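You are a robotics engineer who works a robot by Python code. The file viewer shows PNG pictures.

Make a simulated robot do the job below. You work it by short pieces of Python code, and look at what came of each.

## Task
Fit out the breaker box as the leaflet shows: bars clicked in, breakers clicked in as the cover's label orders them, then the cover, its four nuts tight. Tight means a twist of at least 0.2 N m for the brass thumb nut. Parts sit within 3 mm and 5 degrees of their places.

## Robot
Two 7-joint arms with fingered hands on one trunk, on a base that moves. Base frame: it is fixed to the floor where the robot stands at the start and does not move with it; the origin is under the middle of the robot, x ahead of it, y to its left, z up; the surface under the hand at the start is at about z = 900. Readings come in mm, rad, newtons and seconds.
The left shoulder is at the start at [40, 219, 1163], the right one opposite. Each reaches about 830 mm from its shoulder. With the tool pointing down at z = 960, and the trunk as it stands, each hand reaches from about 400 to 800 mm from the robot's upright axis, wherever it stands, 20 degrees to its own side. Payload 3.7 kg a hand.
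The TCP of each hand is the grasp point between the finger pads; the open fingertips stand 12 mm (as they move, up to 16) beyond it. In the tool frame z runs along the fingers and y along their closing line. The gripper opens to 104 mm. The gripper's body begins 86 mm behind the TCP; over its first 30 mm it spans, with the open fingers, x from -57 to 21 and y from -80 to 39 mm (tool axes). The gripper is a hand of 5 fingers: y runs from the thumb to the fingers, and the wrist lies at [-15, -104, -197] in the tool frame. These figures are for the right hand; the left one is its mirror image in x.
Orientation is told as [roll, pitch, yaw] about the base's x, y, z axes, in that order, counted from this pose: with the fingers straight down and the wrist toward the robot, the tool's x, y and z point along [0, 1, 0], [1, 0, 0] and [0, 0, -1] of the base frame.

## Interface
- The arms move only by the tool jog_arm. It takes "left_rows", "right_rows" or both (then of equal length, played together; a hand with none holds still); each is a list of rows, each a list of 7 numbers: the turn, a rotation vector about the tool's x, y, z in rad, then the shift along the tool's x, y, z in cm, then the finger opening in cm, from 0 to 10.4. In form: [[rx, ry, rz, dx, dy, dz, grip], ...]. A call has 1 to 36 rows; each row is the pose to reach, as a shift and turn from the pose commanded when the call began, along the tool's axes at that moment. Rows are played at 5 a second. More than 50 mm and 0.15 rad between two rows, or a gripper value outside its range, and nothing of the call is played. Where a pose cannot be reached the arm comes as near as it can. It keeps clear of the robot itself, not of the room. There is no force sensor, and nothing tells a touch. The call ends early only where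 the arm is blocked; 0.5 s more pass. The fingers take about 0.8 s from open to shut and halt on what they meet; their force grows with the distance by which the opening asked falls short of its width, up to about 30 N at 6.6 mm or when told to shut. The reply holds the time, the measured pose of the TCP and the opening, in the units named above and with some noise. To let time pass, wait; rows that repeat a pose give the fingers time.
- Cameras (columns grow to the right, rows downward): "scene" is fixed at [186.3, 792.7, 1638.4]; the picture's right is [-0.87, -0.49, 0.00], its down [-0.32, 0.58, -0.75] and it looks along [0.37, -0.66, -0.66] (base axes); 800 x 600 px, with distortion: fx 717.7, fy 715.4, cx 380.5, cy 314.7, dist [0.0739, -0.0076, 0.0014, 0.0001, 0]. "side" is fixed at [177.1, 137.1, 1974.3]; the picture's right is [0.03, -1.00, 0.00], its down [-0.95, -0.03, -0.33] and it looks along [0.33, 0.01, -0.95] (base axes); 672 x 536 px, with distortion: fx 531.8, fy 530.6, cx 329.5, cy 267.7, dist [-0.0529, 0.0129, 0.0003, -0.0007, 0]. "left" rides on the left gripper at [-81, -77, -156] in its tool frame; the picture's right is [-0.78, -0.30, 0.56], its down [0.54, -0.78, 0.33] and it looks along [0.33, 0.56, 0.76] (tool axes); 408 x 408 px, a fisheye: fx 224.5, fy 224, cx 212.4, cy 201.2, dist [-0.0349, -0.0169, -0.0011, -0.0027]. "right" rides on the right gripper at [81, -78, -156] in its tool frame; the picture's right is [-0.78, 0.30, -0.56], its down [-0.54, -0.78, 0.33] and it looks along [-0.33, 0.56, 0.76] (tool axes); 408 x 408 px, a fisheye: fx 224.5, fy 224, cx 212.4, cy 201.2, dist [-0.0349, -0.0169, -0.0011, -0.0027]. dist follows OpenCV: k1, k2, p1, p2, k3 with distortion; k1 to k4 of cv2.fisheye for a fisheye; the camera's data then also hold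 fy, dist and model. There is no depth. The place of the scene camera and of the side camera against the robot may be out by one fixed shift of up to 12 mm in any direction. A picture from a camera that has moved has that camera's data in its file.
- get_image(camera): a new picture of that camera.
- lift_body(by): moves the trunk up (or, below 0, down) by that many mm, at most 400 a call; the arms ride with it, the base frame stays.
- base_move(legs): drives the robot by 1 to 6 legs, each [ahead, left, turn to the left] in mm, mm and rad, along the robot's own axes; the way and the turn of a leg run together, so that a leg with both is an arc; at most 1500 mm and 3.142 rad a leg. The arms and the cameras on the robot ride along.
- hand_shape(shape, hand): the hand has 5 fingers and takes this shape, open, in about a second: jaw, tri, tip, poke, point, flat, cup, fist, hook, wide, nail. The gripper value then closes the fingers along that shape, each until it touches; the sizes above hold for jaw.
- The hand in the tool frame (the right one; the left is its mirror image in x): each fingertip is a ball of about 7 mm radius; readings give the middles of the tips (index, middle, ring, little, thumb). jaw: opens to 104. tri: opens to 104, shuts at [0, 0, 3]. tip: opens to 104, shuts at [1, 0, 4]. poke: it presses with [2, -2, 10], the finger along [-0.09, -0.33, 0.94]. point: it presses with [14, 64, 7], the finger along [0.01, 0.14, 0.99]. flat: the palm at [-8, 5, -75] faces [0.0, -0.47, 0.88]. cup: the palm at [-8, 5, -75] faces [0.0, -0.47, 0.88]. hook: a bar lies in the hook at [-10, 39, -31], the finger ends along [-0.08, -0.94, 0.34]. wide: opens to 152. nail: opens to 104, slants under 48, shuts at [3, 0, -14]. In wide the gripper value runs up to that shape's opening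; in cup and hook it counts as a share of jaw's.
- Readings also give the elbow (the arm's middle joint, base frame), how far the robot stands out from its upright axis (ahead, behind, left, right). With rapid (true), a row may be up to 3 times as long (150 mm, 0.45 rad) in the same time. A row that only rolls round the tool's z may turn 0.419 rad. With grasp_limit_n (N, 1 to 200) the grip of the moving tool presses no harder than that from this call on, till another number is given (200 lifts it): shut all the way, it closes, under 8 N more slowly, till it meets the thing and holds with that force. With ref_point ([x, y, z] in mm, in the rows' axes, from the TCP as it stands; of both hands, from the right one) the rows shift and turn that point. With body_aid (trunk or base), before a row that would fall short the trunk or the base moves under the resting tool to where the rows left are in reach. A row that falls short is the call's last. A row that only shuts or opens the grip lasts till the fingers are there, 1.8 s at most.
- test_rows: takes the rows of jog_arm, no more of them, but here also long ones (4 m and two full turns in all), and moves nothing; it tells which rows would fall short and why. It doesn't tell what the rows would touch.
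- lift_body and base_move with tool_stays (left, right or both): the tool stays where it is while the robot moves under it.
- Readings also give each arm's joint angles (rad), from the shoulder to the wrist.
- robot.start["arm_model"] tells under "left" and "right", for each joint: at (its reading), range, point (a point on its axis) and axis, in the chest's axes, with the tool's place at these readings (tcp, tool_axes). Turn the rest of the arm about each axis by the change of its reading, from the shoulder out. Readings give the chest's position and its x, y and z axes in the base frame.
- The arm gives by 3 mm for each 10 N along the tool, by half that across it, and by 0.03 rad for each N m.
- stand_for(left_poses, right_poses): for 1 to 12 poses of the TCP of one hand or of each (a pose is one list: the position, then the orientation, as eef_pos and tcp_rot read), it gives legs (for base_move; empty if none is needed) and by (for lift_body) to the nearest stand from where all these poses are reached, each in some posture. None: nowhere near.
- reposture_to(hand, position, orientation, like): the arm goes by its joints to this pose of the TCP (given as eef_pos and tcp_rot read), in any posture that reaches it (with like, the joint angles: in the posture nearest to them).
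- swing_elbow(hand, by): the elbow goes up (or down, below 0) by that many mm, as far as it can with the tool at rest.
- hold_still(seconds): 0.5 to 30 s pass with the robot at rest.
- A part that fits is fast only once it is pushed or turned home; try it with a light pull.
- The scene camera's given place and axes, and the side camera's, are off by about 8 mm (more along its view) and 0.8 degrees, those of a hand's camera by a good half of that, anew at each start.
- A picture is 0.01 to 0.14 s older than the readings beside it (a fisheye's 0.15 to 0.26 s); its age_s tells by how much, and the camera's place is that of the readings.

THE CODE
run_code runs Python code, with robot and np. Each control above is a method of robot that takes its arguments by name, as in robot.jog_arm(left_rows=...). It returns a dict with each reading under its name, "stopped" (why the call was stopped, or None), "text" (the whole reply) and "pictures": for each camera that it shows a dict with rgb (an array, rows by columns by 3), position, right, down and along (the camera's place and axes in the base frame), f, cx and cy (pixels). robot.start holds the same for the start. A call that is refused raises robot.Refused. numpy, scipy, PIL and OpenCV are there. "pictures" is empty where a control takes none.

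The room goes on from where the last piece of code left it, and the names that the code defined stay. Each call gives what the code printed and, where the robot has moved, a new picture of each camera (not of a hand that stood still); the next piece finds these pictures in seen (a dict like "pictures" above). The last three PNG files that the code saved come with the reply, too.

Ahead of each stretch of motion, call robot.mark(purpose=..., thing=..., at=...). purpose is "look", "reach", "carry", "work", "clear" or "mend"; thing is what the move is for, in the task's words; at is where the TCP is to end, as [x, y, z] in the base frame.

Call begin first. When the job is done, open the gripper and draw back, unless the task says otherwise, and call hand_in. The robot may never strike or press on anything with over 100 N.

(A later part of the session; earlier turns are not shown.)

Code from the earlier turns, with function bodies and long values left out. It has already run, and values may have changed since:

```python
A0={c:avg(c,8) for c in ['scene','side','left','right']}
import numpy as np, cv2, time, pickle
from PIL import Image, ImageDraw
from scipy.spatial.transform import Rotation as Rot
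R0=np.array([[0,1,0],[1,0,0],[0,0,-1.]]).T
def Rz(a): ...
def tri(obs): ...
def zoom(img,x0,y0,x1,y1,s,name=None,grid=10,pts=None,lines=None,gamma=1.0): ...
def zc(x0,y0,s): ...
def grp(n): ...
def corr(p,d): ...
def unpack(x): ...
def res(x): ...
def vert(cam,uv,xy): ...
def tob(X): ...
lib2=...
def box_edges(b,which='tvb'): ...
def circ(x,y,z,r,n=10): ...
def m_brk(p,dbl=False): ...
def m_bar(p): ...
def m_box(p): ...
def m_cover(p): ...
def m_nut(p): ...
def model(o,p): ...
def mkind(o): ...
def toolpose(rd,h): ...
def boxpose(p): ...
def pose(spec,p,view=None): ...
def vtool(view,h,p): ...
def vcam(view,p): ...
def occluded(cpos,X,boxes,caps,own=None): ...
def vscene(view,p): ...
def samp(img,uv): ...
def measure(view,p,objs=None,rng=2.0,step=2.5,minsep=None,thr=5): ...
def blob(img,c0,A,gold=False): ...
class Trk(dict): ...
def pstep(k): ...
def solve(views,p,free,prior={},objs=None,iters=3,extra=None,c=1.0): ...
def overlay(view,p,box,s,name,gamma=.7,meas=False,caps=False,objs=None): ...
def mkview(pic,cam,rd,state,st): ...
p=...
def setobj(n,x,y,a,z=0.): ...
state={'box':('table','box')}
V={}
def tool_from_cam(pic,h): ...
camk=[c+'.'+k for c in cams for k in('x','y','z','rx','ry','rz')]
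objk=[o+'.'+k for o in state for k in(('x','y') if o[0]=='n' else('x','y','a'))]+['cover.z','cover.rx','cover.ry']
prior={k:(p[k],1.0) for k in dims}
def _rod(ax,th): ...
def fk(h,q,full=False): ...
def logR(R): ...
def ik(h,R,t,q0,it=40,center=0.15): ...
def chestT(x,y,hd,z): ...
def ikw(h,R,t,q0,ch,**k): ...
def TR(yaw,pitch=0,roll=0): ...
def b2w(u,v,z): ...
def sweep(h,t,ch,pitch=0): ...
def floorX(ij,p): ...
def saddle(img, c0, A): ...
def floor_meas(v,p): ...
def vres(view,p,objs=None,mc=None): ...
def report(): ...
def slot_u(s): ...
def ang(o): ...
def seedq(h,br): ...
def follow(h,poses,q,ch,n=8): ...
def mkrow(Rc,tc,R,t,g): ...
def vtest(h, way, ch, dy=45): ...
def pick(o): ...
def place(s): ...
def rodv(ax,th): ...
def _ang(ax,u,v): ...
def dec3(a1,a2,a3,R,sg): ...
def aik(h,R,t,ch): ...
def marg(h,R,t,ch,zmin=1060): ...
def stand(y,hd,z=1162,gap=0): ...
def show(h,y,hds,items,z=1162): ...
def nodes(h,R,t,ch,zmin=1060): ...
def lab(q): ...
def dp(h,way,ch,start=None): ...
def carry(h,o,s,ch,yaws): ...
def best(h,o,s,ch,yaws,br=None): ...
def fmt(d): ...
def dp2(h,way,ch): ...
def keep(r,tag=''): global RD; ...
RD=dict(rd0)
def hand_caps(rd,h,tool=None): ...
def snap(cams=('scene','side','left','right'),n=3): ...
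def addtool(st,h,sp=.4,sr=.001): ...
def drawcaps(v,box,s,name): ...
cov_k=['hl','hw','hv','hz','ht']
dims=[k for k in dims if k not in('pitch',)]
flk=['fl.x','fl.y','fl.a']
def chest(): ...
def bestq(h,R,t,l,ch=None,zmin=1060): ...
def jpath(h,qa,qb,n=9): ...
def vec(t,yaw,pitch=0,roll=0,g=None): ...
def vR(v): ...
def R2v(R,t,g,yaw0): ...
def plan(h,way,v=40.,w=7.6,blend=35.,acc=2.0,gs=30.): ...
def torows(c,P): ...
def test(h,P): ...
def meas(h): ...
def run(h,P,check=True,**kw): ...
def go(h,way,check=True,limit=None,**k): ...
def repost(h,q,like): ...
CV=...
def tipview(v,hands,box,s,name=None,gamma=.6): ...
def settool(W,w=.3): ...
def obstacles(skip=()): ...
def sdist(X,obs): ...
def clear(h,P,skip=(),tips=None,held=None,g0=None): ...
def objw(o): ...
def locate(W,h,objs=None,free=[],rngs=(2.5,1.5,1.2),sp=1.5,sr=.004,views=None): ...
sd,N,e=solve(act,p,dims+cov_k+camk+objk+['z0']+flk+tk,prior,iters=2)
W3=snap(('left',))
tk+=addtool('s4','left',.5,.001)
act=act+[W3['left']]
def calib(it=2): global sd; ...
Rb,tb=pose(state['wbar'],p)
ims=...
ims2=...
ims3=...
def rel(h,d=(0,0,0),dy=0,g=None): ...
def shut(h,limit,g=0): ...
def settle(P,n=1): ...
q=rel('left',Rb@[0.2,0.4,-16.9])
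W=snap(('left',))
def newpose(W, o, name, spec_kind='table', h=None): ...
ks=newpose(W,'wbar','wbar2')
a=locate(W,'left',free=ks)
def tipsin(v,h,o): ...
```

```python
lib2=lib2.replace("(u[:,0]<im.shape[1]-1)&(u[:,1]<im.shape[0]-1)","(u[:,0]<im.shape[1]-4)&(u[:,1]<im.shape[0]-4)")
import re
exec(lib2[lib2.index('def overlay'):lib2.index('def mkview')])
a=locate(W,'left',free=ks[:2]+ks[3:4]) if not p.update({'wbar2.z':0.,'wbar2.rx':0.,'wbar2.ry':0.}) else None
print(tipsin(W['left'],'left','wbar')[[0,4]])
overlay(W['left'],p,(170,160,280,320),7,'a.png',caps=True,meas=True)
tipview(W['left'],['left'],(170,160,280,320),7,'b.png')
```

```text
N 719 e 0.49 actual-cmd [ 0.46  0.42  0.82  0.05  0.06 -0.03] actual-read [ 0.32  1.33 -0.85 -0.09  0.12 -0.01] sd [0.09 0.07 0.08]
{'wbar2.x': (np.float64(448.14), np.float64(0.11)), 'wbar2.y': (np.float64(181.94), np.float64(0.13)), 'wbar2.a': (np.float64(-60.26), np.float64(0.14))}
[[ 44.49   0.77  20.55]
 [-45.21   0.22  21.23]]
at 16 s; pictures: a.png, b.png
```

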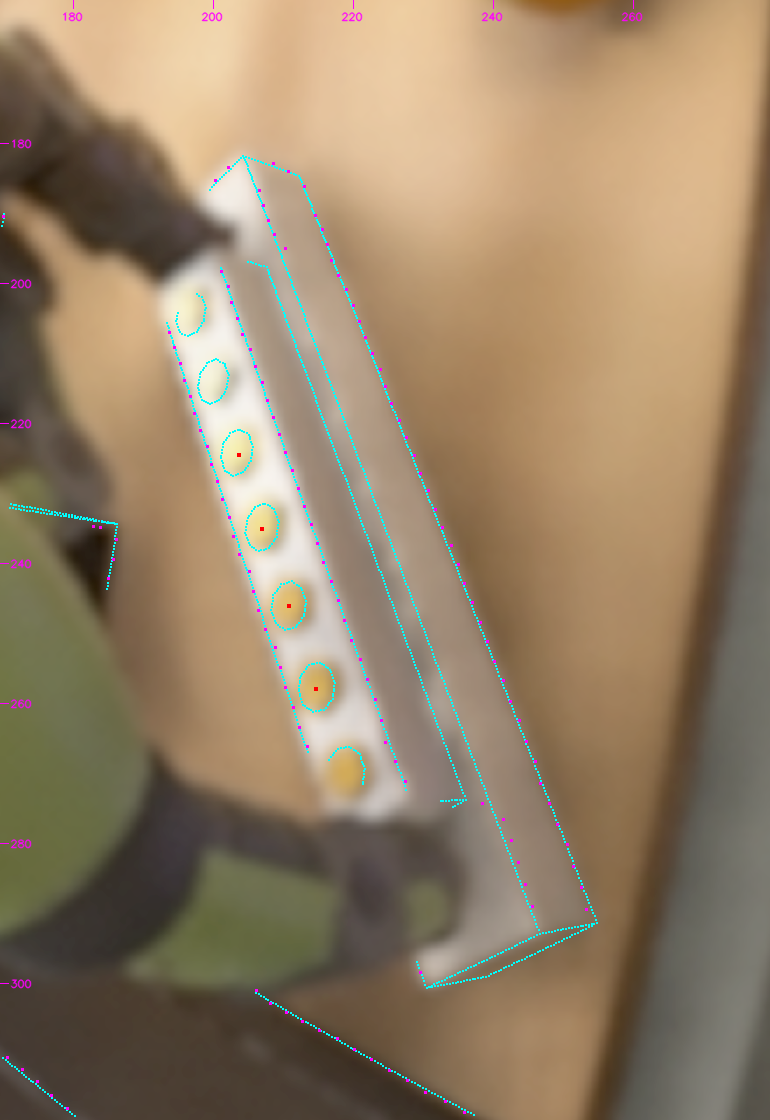

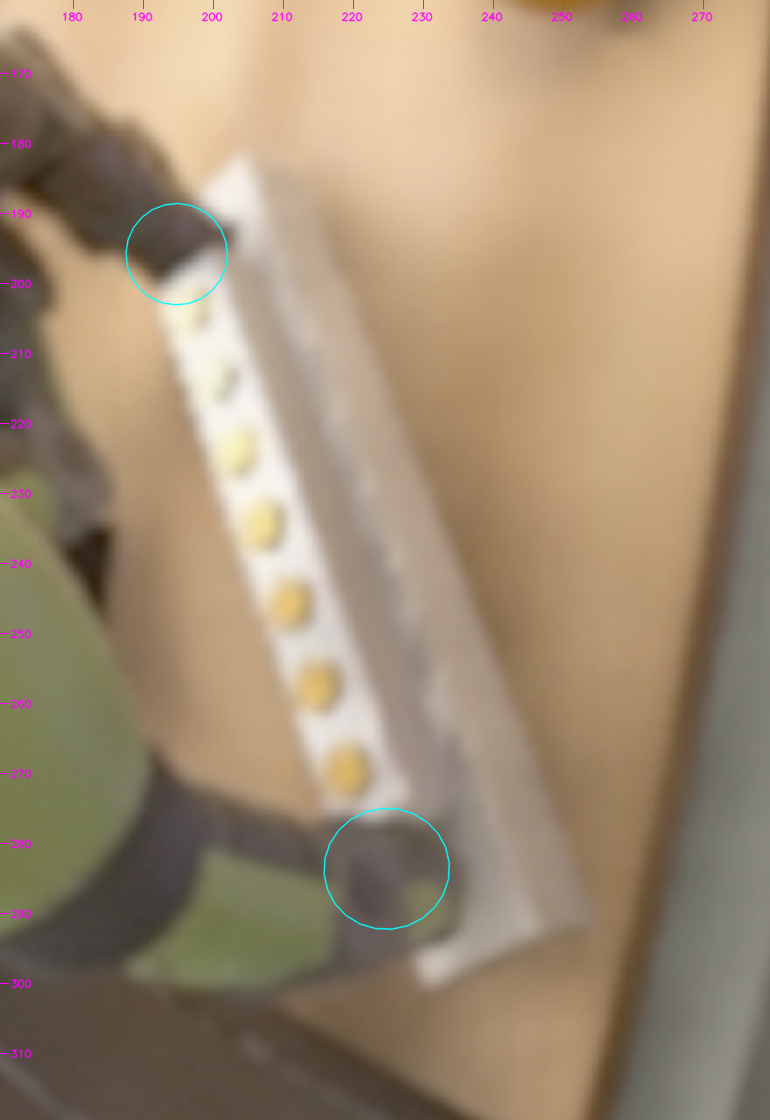

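```python
q1=rel('left',(0,0,0),g=83); q2=rel('left',Rb@[0,-.4,-2.1],g=83)
r=run('left',[q1,q2],check=False)
r=shut('left',18)
W=snap(('left',)); settool(W); ks=newpose(W,'wbar','wbar3')
a=locate(W,'left',free=ks[:2]+ks[3:4]); print(tipsin(W['left'],'left','wbar')[[0,4]])
tipview(W['left'],['left'],(170,160,280,320),7,'b.png')
```

```text
t 17.6 left 2 rows; cmd [447.2 182.4 929.9 -60.4   0.   12.   83. ] err [ 0.09 -0.61  2.86  0.14 -0.17 -0.03] grip 82.9 trunk 1223.8
["left joints allow a turn about the tool's z of: [4.014, -0.873]"]
t 18.3 left 1 rows; cmd [447.2 182.4 929.9 -60.4   0.   12.    0. ] err [ 0.99 -1.71  2.36  0.14  0.17  0.03] grip 77.3 trunk 1223.7
["left joints allow a turn about the tool's z of: [4.014, -0.873]"]
[[0.6, 44.1, 4.4], [8.0, -2.8, -48.1], [25.0, -6.8, -56.3], [36.0, -8.5, -63.0], [1.2, -45.6, 2.8]]
s6
N 705 e 0.46 actual-cmd [ 0.62 -1.78  2.35  0.01  0.09 -0.05] actual-read [-0.37 -0.07 -0.01 -0.12 -0.08 -0.08] sd [0.09 0.07 0.08]
{'wbar3.x': (np.float64(447.86), np.float64(0.11)), 'wbar3.y': (np.float64(181.98), np.float64(0.13)), 'wbar3.a': (np.float64(-60.61), np.float64(0.14))}
[[ 45.25   1.01  19.48]
 [-44.45   0.85  21.32]]
at 18 s; pictures: scene, side, b.png
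```

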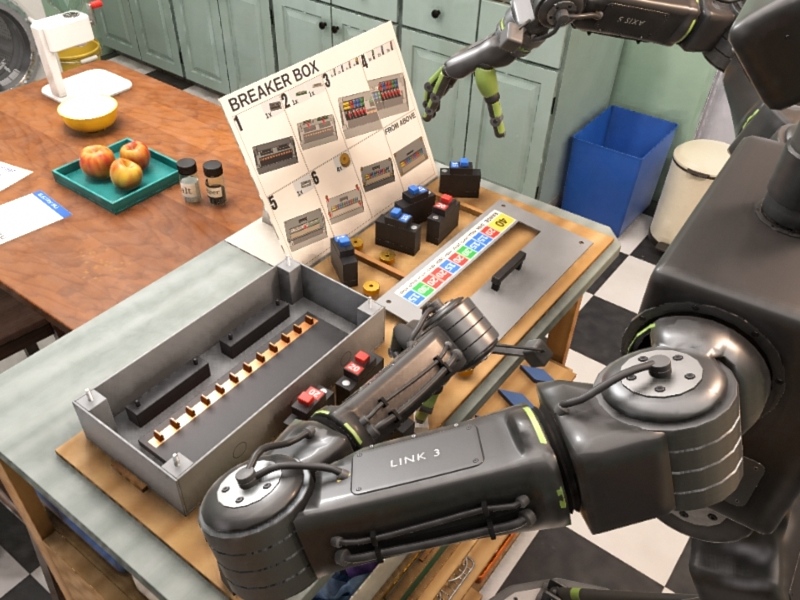

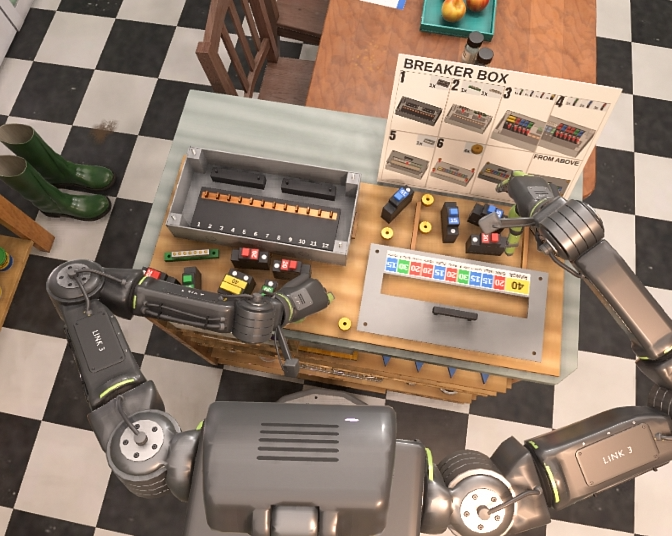

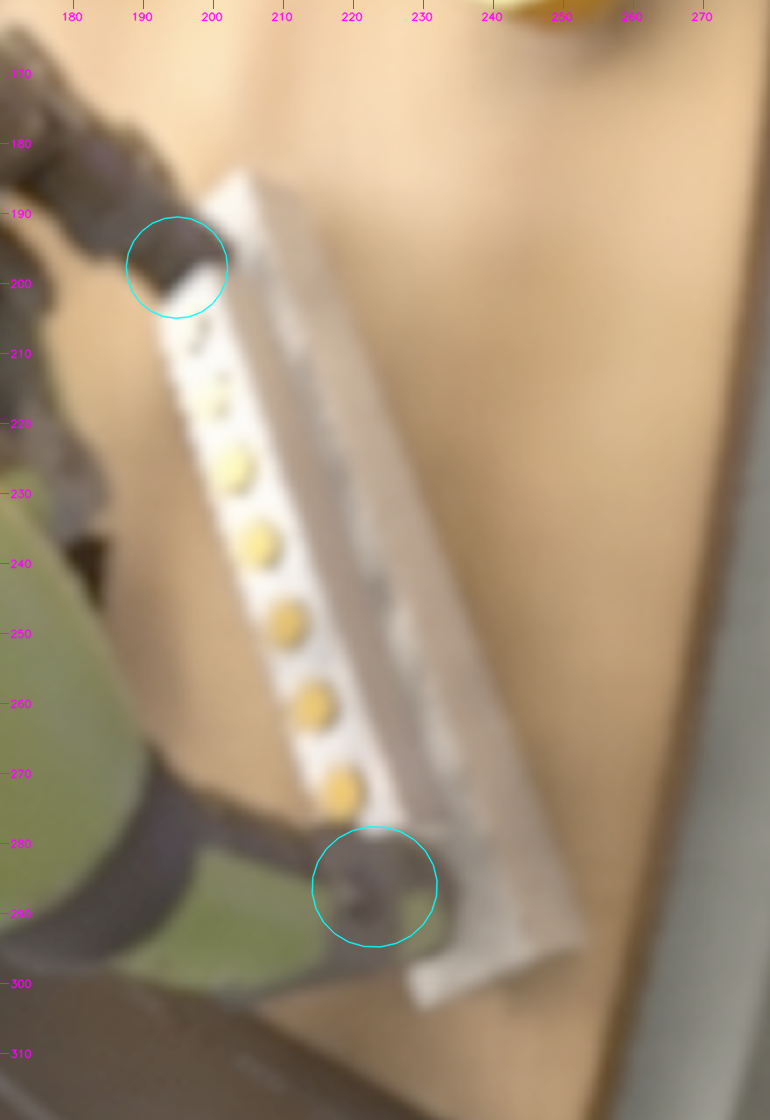

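```python
ks=newpose(W,'wbar','wbarH0','hand','left'); print([round(p[k],3) for k in ks]); W['left']['state']['wbar']=('table','wbar3')
robot.mark(purpose='carry',thing='white bar',at=[float(x) for x in b2w(-80,61.7,53).round()])
r=run('left',settle(plan('left',[rel('left',(2,0,30))],v=14))); print(RD['left_fingertips'])
W=snap(('left',)); settool(W); ks=newpose(W,'wbar','wbarH1','hand','left')
a=locate(W,'left',free=ks); print(tipsin(W['left'],'left','wbar')[[0,4]])
R_,t_=pose(state['wbar'],p,W['left']); print(t_,np.degrees(Rot.from_matrix(R_).as_euler('xyz')))
overlay(W['left'],p,(170,160,280,320),7,'a.png',caps=True,meas=True)
```

```text
[np.float64(4.233), np.float64(-1.118), np.float64(-23.37), np.float64(1.566), np.float64(-0.209), np.float64(-0.003)]
t 19.7 left 6 rows; cmd [449.2 182.4 959.9 -60.4   0.   12.    0. ] err [ 0.59  0.89 -0.04  0.02 -0.11  0.03] grip 77.1 trunk 1223.6
["left joints allow a turn about the tool's z of: [4.014, -0.873]"]
[[-0.3, 43.2, 4.0], [8.8, -2.1, -59.0], [24.9, -6.7, -65.4], [36.7, -6.2, -69.4], [1.2, -45.6, 2.8]]
s7
N 755 e 0.48 actual-cmd [ 0.48  0.9   1.09  0.05 -0.02 -0.05] actual-read [-0.11  0.01  1.13  0.02  0.1  -0.08] sd [0.09 0.08 0.09]
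{'wbarH1.x': (np.float64(4.91), np.float64(0.39)), 'wbarH1.y': (np.float64(-1.38), np.float64(0.58)), 'wbarH1.z': (np.float64(-22.47), np.float64(0.87)), 'wbarH1.a': (np.float64(90.27), np.float64(0.33)), 'wbarH1.rx': (np.float64(-12.1), np.float64(0.51)), 'wbarH1.ry': (np.float64(-0.07), np.float64(0.54))}
[[ 44.63   0.44  18.93]
 [-44.16   2.05  20.62]]
[448.87 184.43 938.03] [ -0.15  -0.15 -60.05]
at 20 s; pictures: scene, left, side, a.png
```

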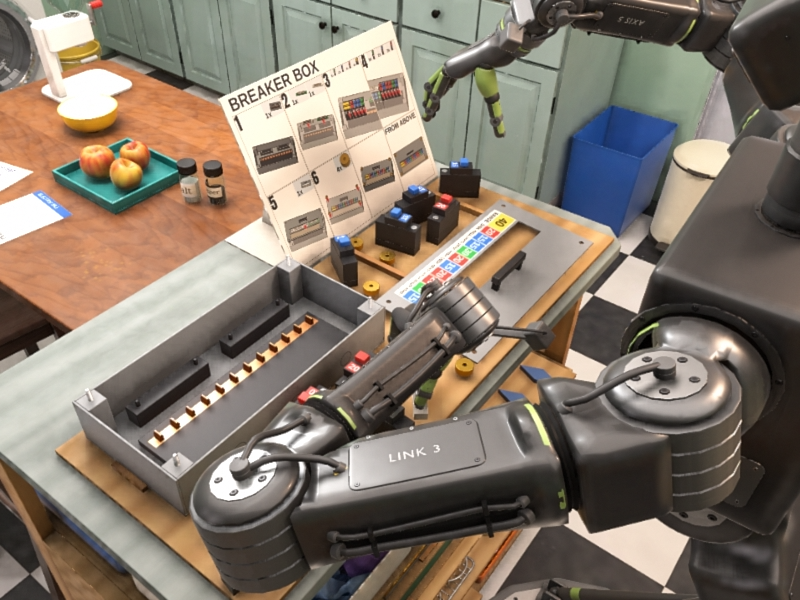

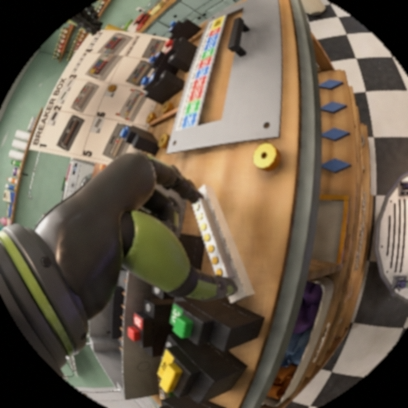

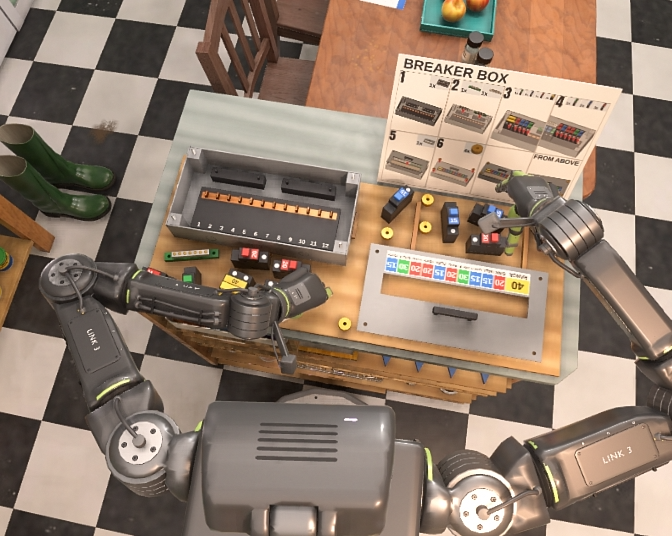

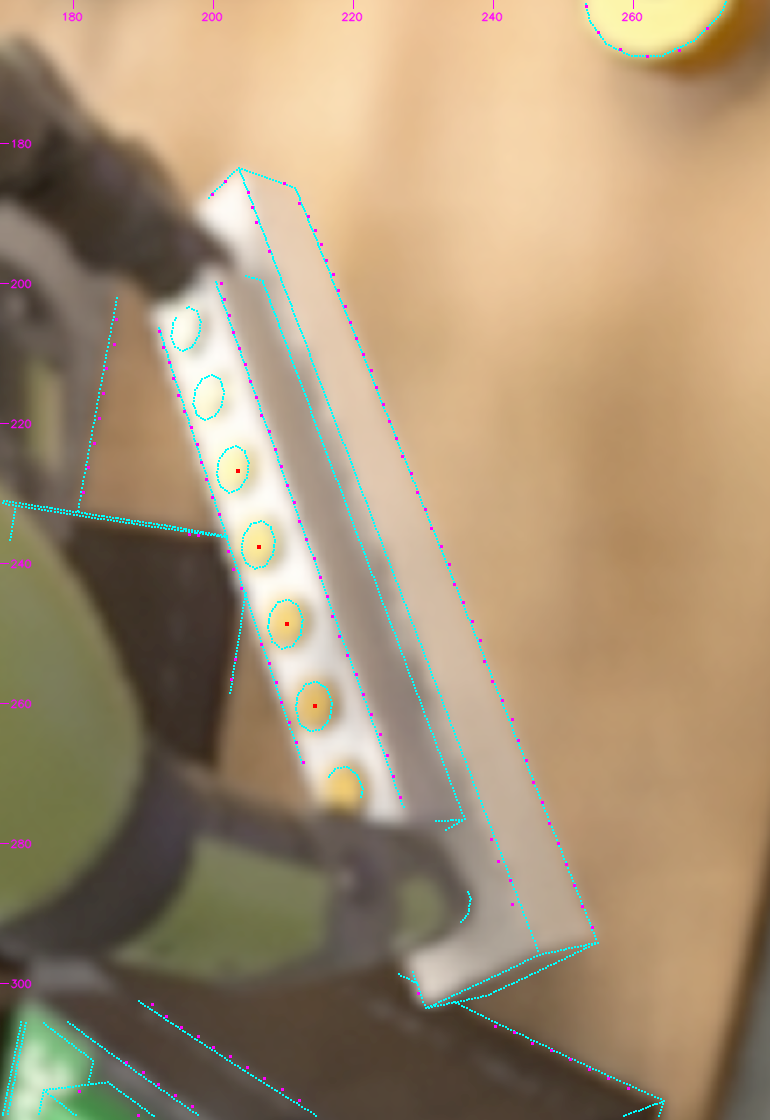

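```python
def tool_for(o,R,t,yaw0,g):
    Rr,tr=pose(('table',state[o][1]),p); tr=tr-[0,0,p['z0']]
    Rh=R@Rr.T; return R2v(Rh@Rz(np.pi/2)@R0,t-Rh@tr,g,yaw0)
Rbx,tbx=boxpose(p); BY=np.degrees(p['box.a'])+90
qh=tool_for('wbar',Rbx,b2w(-80,p['kv'],46),-99,0); print(qh)
c=CV['left']
way=[vec([c[0]+8,c[1]-3,1022],c[3]-12,0,12),vec([600,270,1035],-90,0,12),np.r_[qh[:2]-[8,4],1028,qh[3:]],qh]
P=settle(plan('left',way,v=34,blend=45)); clear('left',P,held='wbar'); print(test('left',P))
a=zoom(A0['scene']['rgb'],280,95,350,160,9,None,grid=0,gamma=1.3); b=zoom(A0['side']['rgb'],435,80,505,145,9,None,grid=0,gamma=1.3)
Image.fromarray(np.hstack([a,b])).save('a.png')
zoom(V['s2right']['rgb'],150,50,300,200,7,'b.png',grid=0,gamma=1.2)
```

```text
[741.82 342.14 977.55 -99.4    0.13  12.1    0.  ]
clear(16 rows): HELD-box 11.7@14, HELD-G2 13.7@1
every row is in reach
at 20 s; pictures: scene, side, a.png, b.png
```

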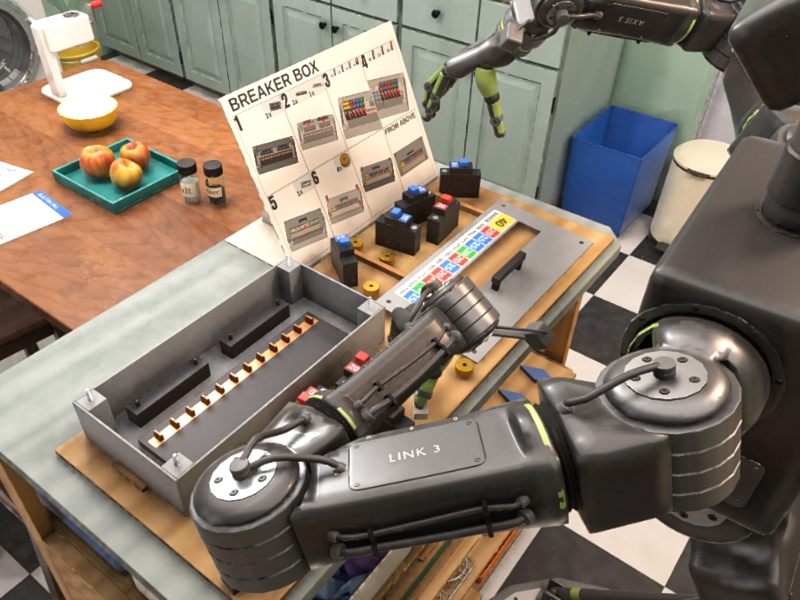

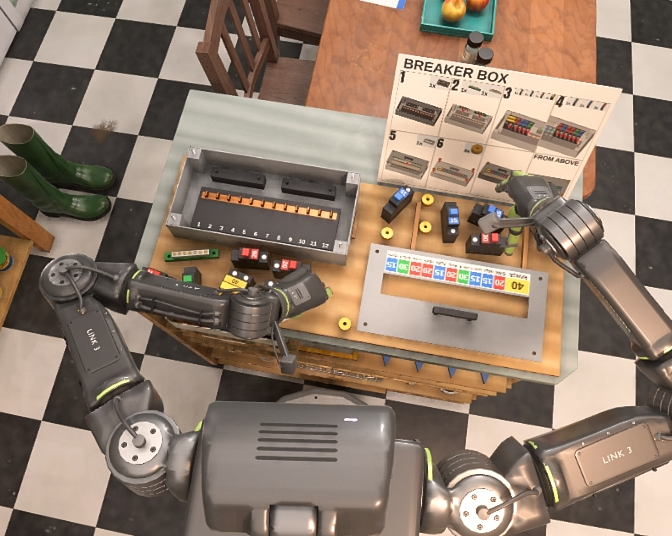

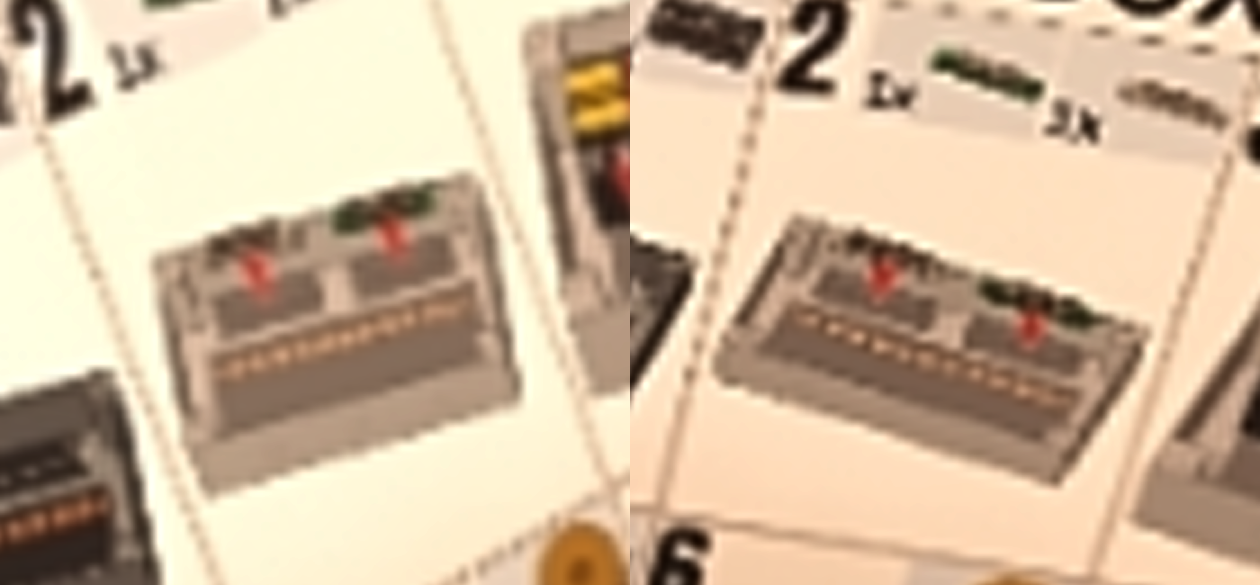

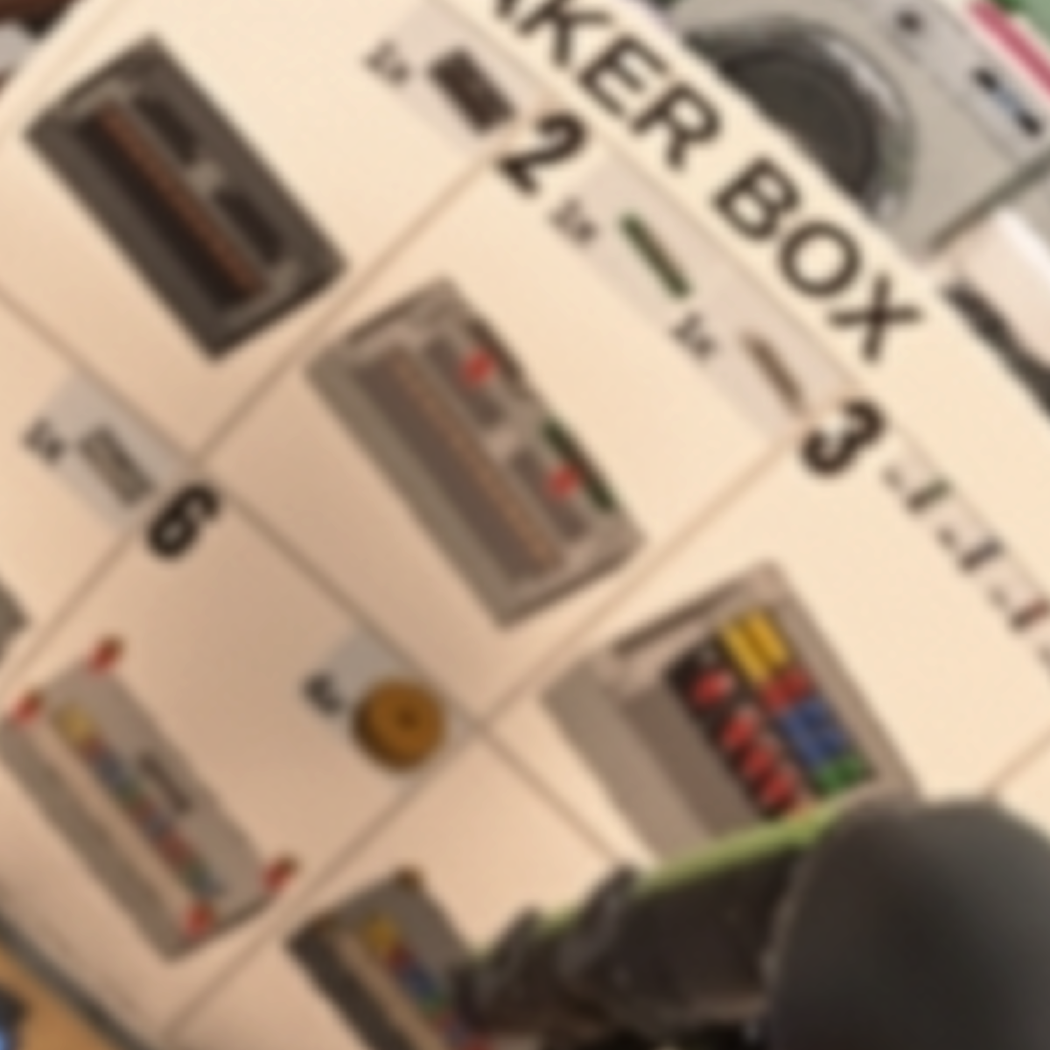

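```python
r=run('left',P,check=False); print(RD['left_fingertips'],RD['left_joint angles'],RD['left_elbow'])
W=snap(('scene','side','left')); settool(W); ks=newpose(W,'wbar','wbarH2','hand','left')
def inbox(o,v):
    R,t=pose(v['state'][o],p,v); Rb,tb=boxpose(p); e=np.degrees(Rot.from_matrix(Rb.T@R).as_euler('xyz')); x=Rb.T@(t-tb); print(o,'in box: uvz',x.round(2),'rot',e.round(2)); return x,e
a=locate(W,'left',free=ks); inbox('wbar',W['left'])
a=locate(W,'left',free=ks,views=['left','scene','side'],rngs=(1.5,1.2)); inbox('wbar',W['left'])
overlay(W['left'],p,(150,130,330,340),6,'a.png',caps=True,meas=True)
overlay(W['scene'],p,(100,310,260,450),7,'b.png',caps=True,meas=True)
overlay(W['side'],p,(190,140,300,210),9,'c.png',caps=True,meas=True)
```

```text
t 23.3 left 16 rows; cmd [741.8 342.1 977.5 -99.4   0.1  12.1   0. ] err [ 0.48  0.76 -0.35  0.16 -0.07  0.11] grip 76.1 trunk 1221.9
["left joints allow a turn about the tool's z of: [0.349, -1.047]"]
[[-0.3, 43.2, 4.0], [8.8, -2.1, -59.0], [24.7, -5.0, -65.8], [36.8, -5.2, -71.3], [2.7, -45.5, 3.9]] [1.393, 0.607, -1.328, 0.803, 2.005, -1.326, -1.607] [441.6, 510.4, 1178.7]
s8
N 1137 e 0.51 actual-cmd [ 0.85 -0.02 -0.29  0.12 -0.22  0.04] actual-read [ 0.37 -0.78  0.06 -0.04 -0.15 -0.07] sd [0.05 0.04 0.08]
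{'wbarH2.x': (np.float64(6.02), np.float64(0.33)), 'wbarH2.y': (np.float64(-3.78), np.float64(0.57)), 'wbarH2.z': (np.float64(-18.64), np.float64(0.77)), 'wbarH2.a': (np.float64(89.97), np.float64(0.32)), 'wbarH2.rx': (np.float64(-11.17), np.float64(0.45)), 'wbarH2.ry': (np.float64(1.2), np.float64(0.55))}
wbar in box: uvz [-82.44  60.69  49.22] rot [ 0.97  1.1  -0.04]
N 3345 e 0.45 actual-cmd [ 0.84 -0.04 -0.28  0.12 -0.22  0.05] actual-read [ 0.36 -0.81  0.07 -0.04 -0.15 -0.06] sd [0.05 0.04 0.08]
{'wbarH2.x': (np.float64(5.89), np.float64(0.33)), 'wbarH2.y': (np.float64(-3.58), np.float64(0.55)), 'wbarH2.z': (np.float64(-18.89), np.float64(0.76)), 'wbarH2.a': (np.float64(90.14), np.float64(0.32)), 'wbarH2.rx': (np.float64(-11.13), np.float64(0.45)), 'wbarH2.ry': (np.float64(1.38), np.float64(0.55))}
wbar in box: uvz [-82.21  60.87  49.01] rot [1.02 1.24 0.15]
at 23 s; pictures: scene, left, side, a.png, b.png, c.png
```

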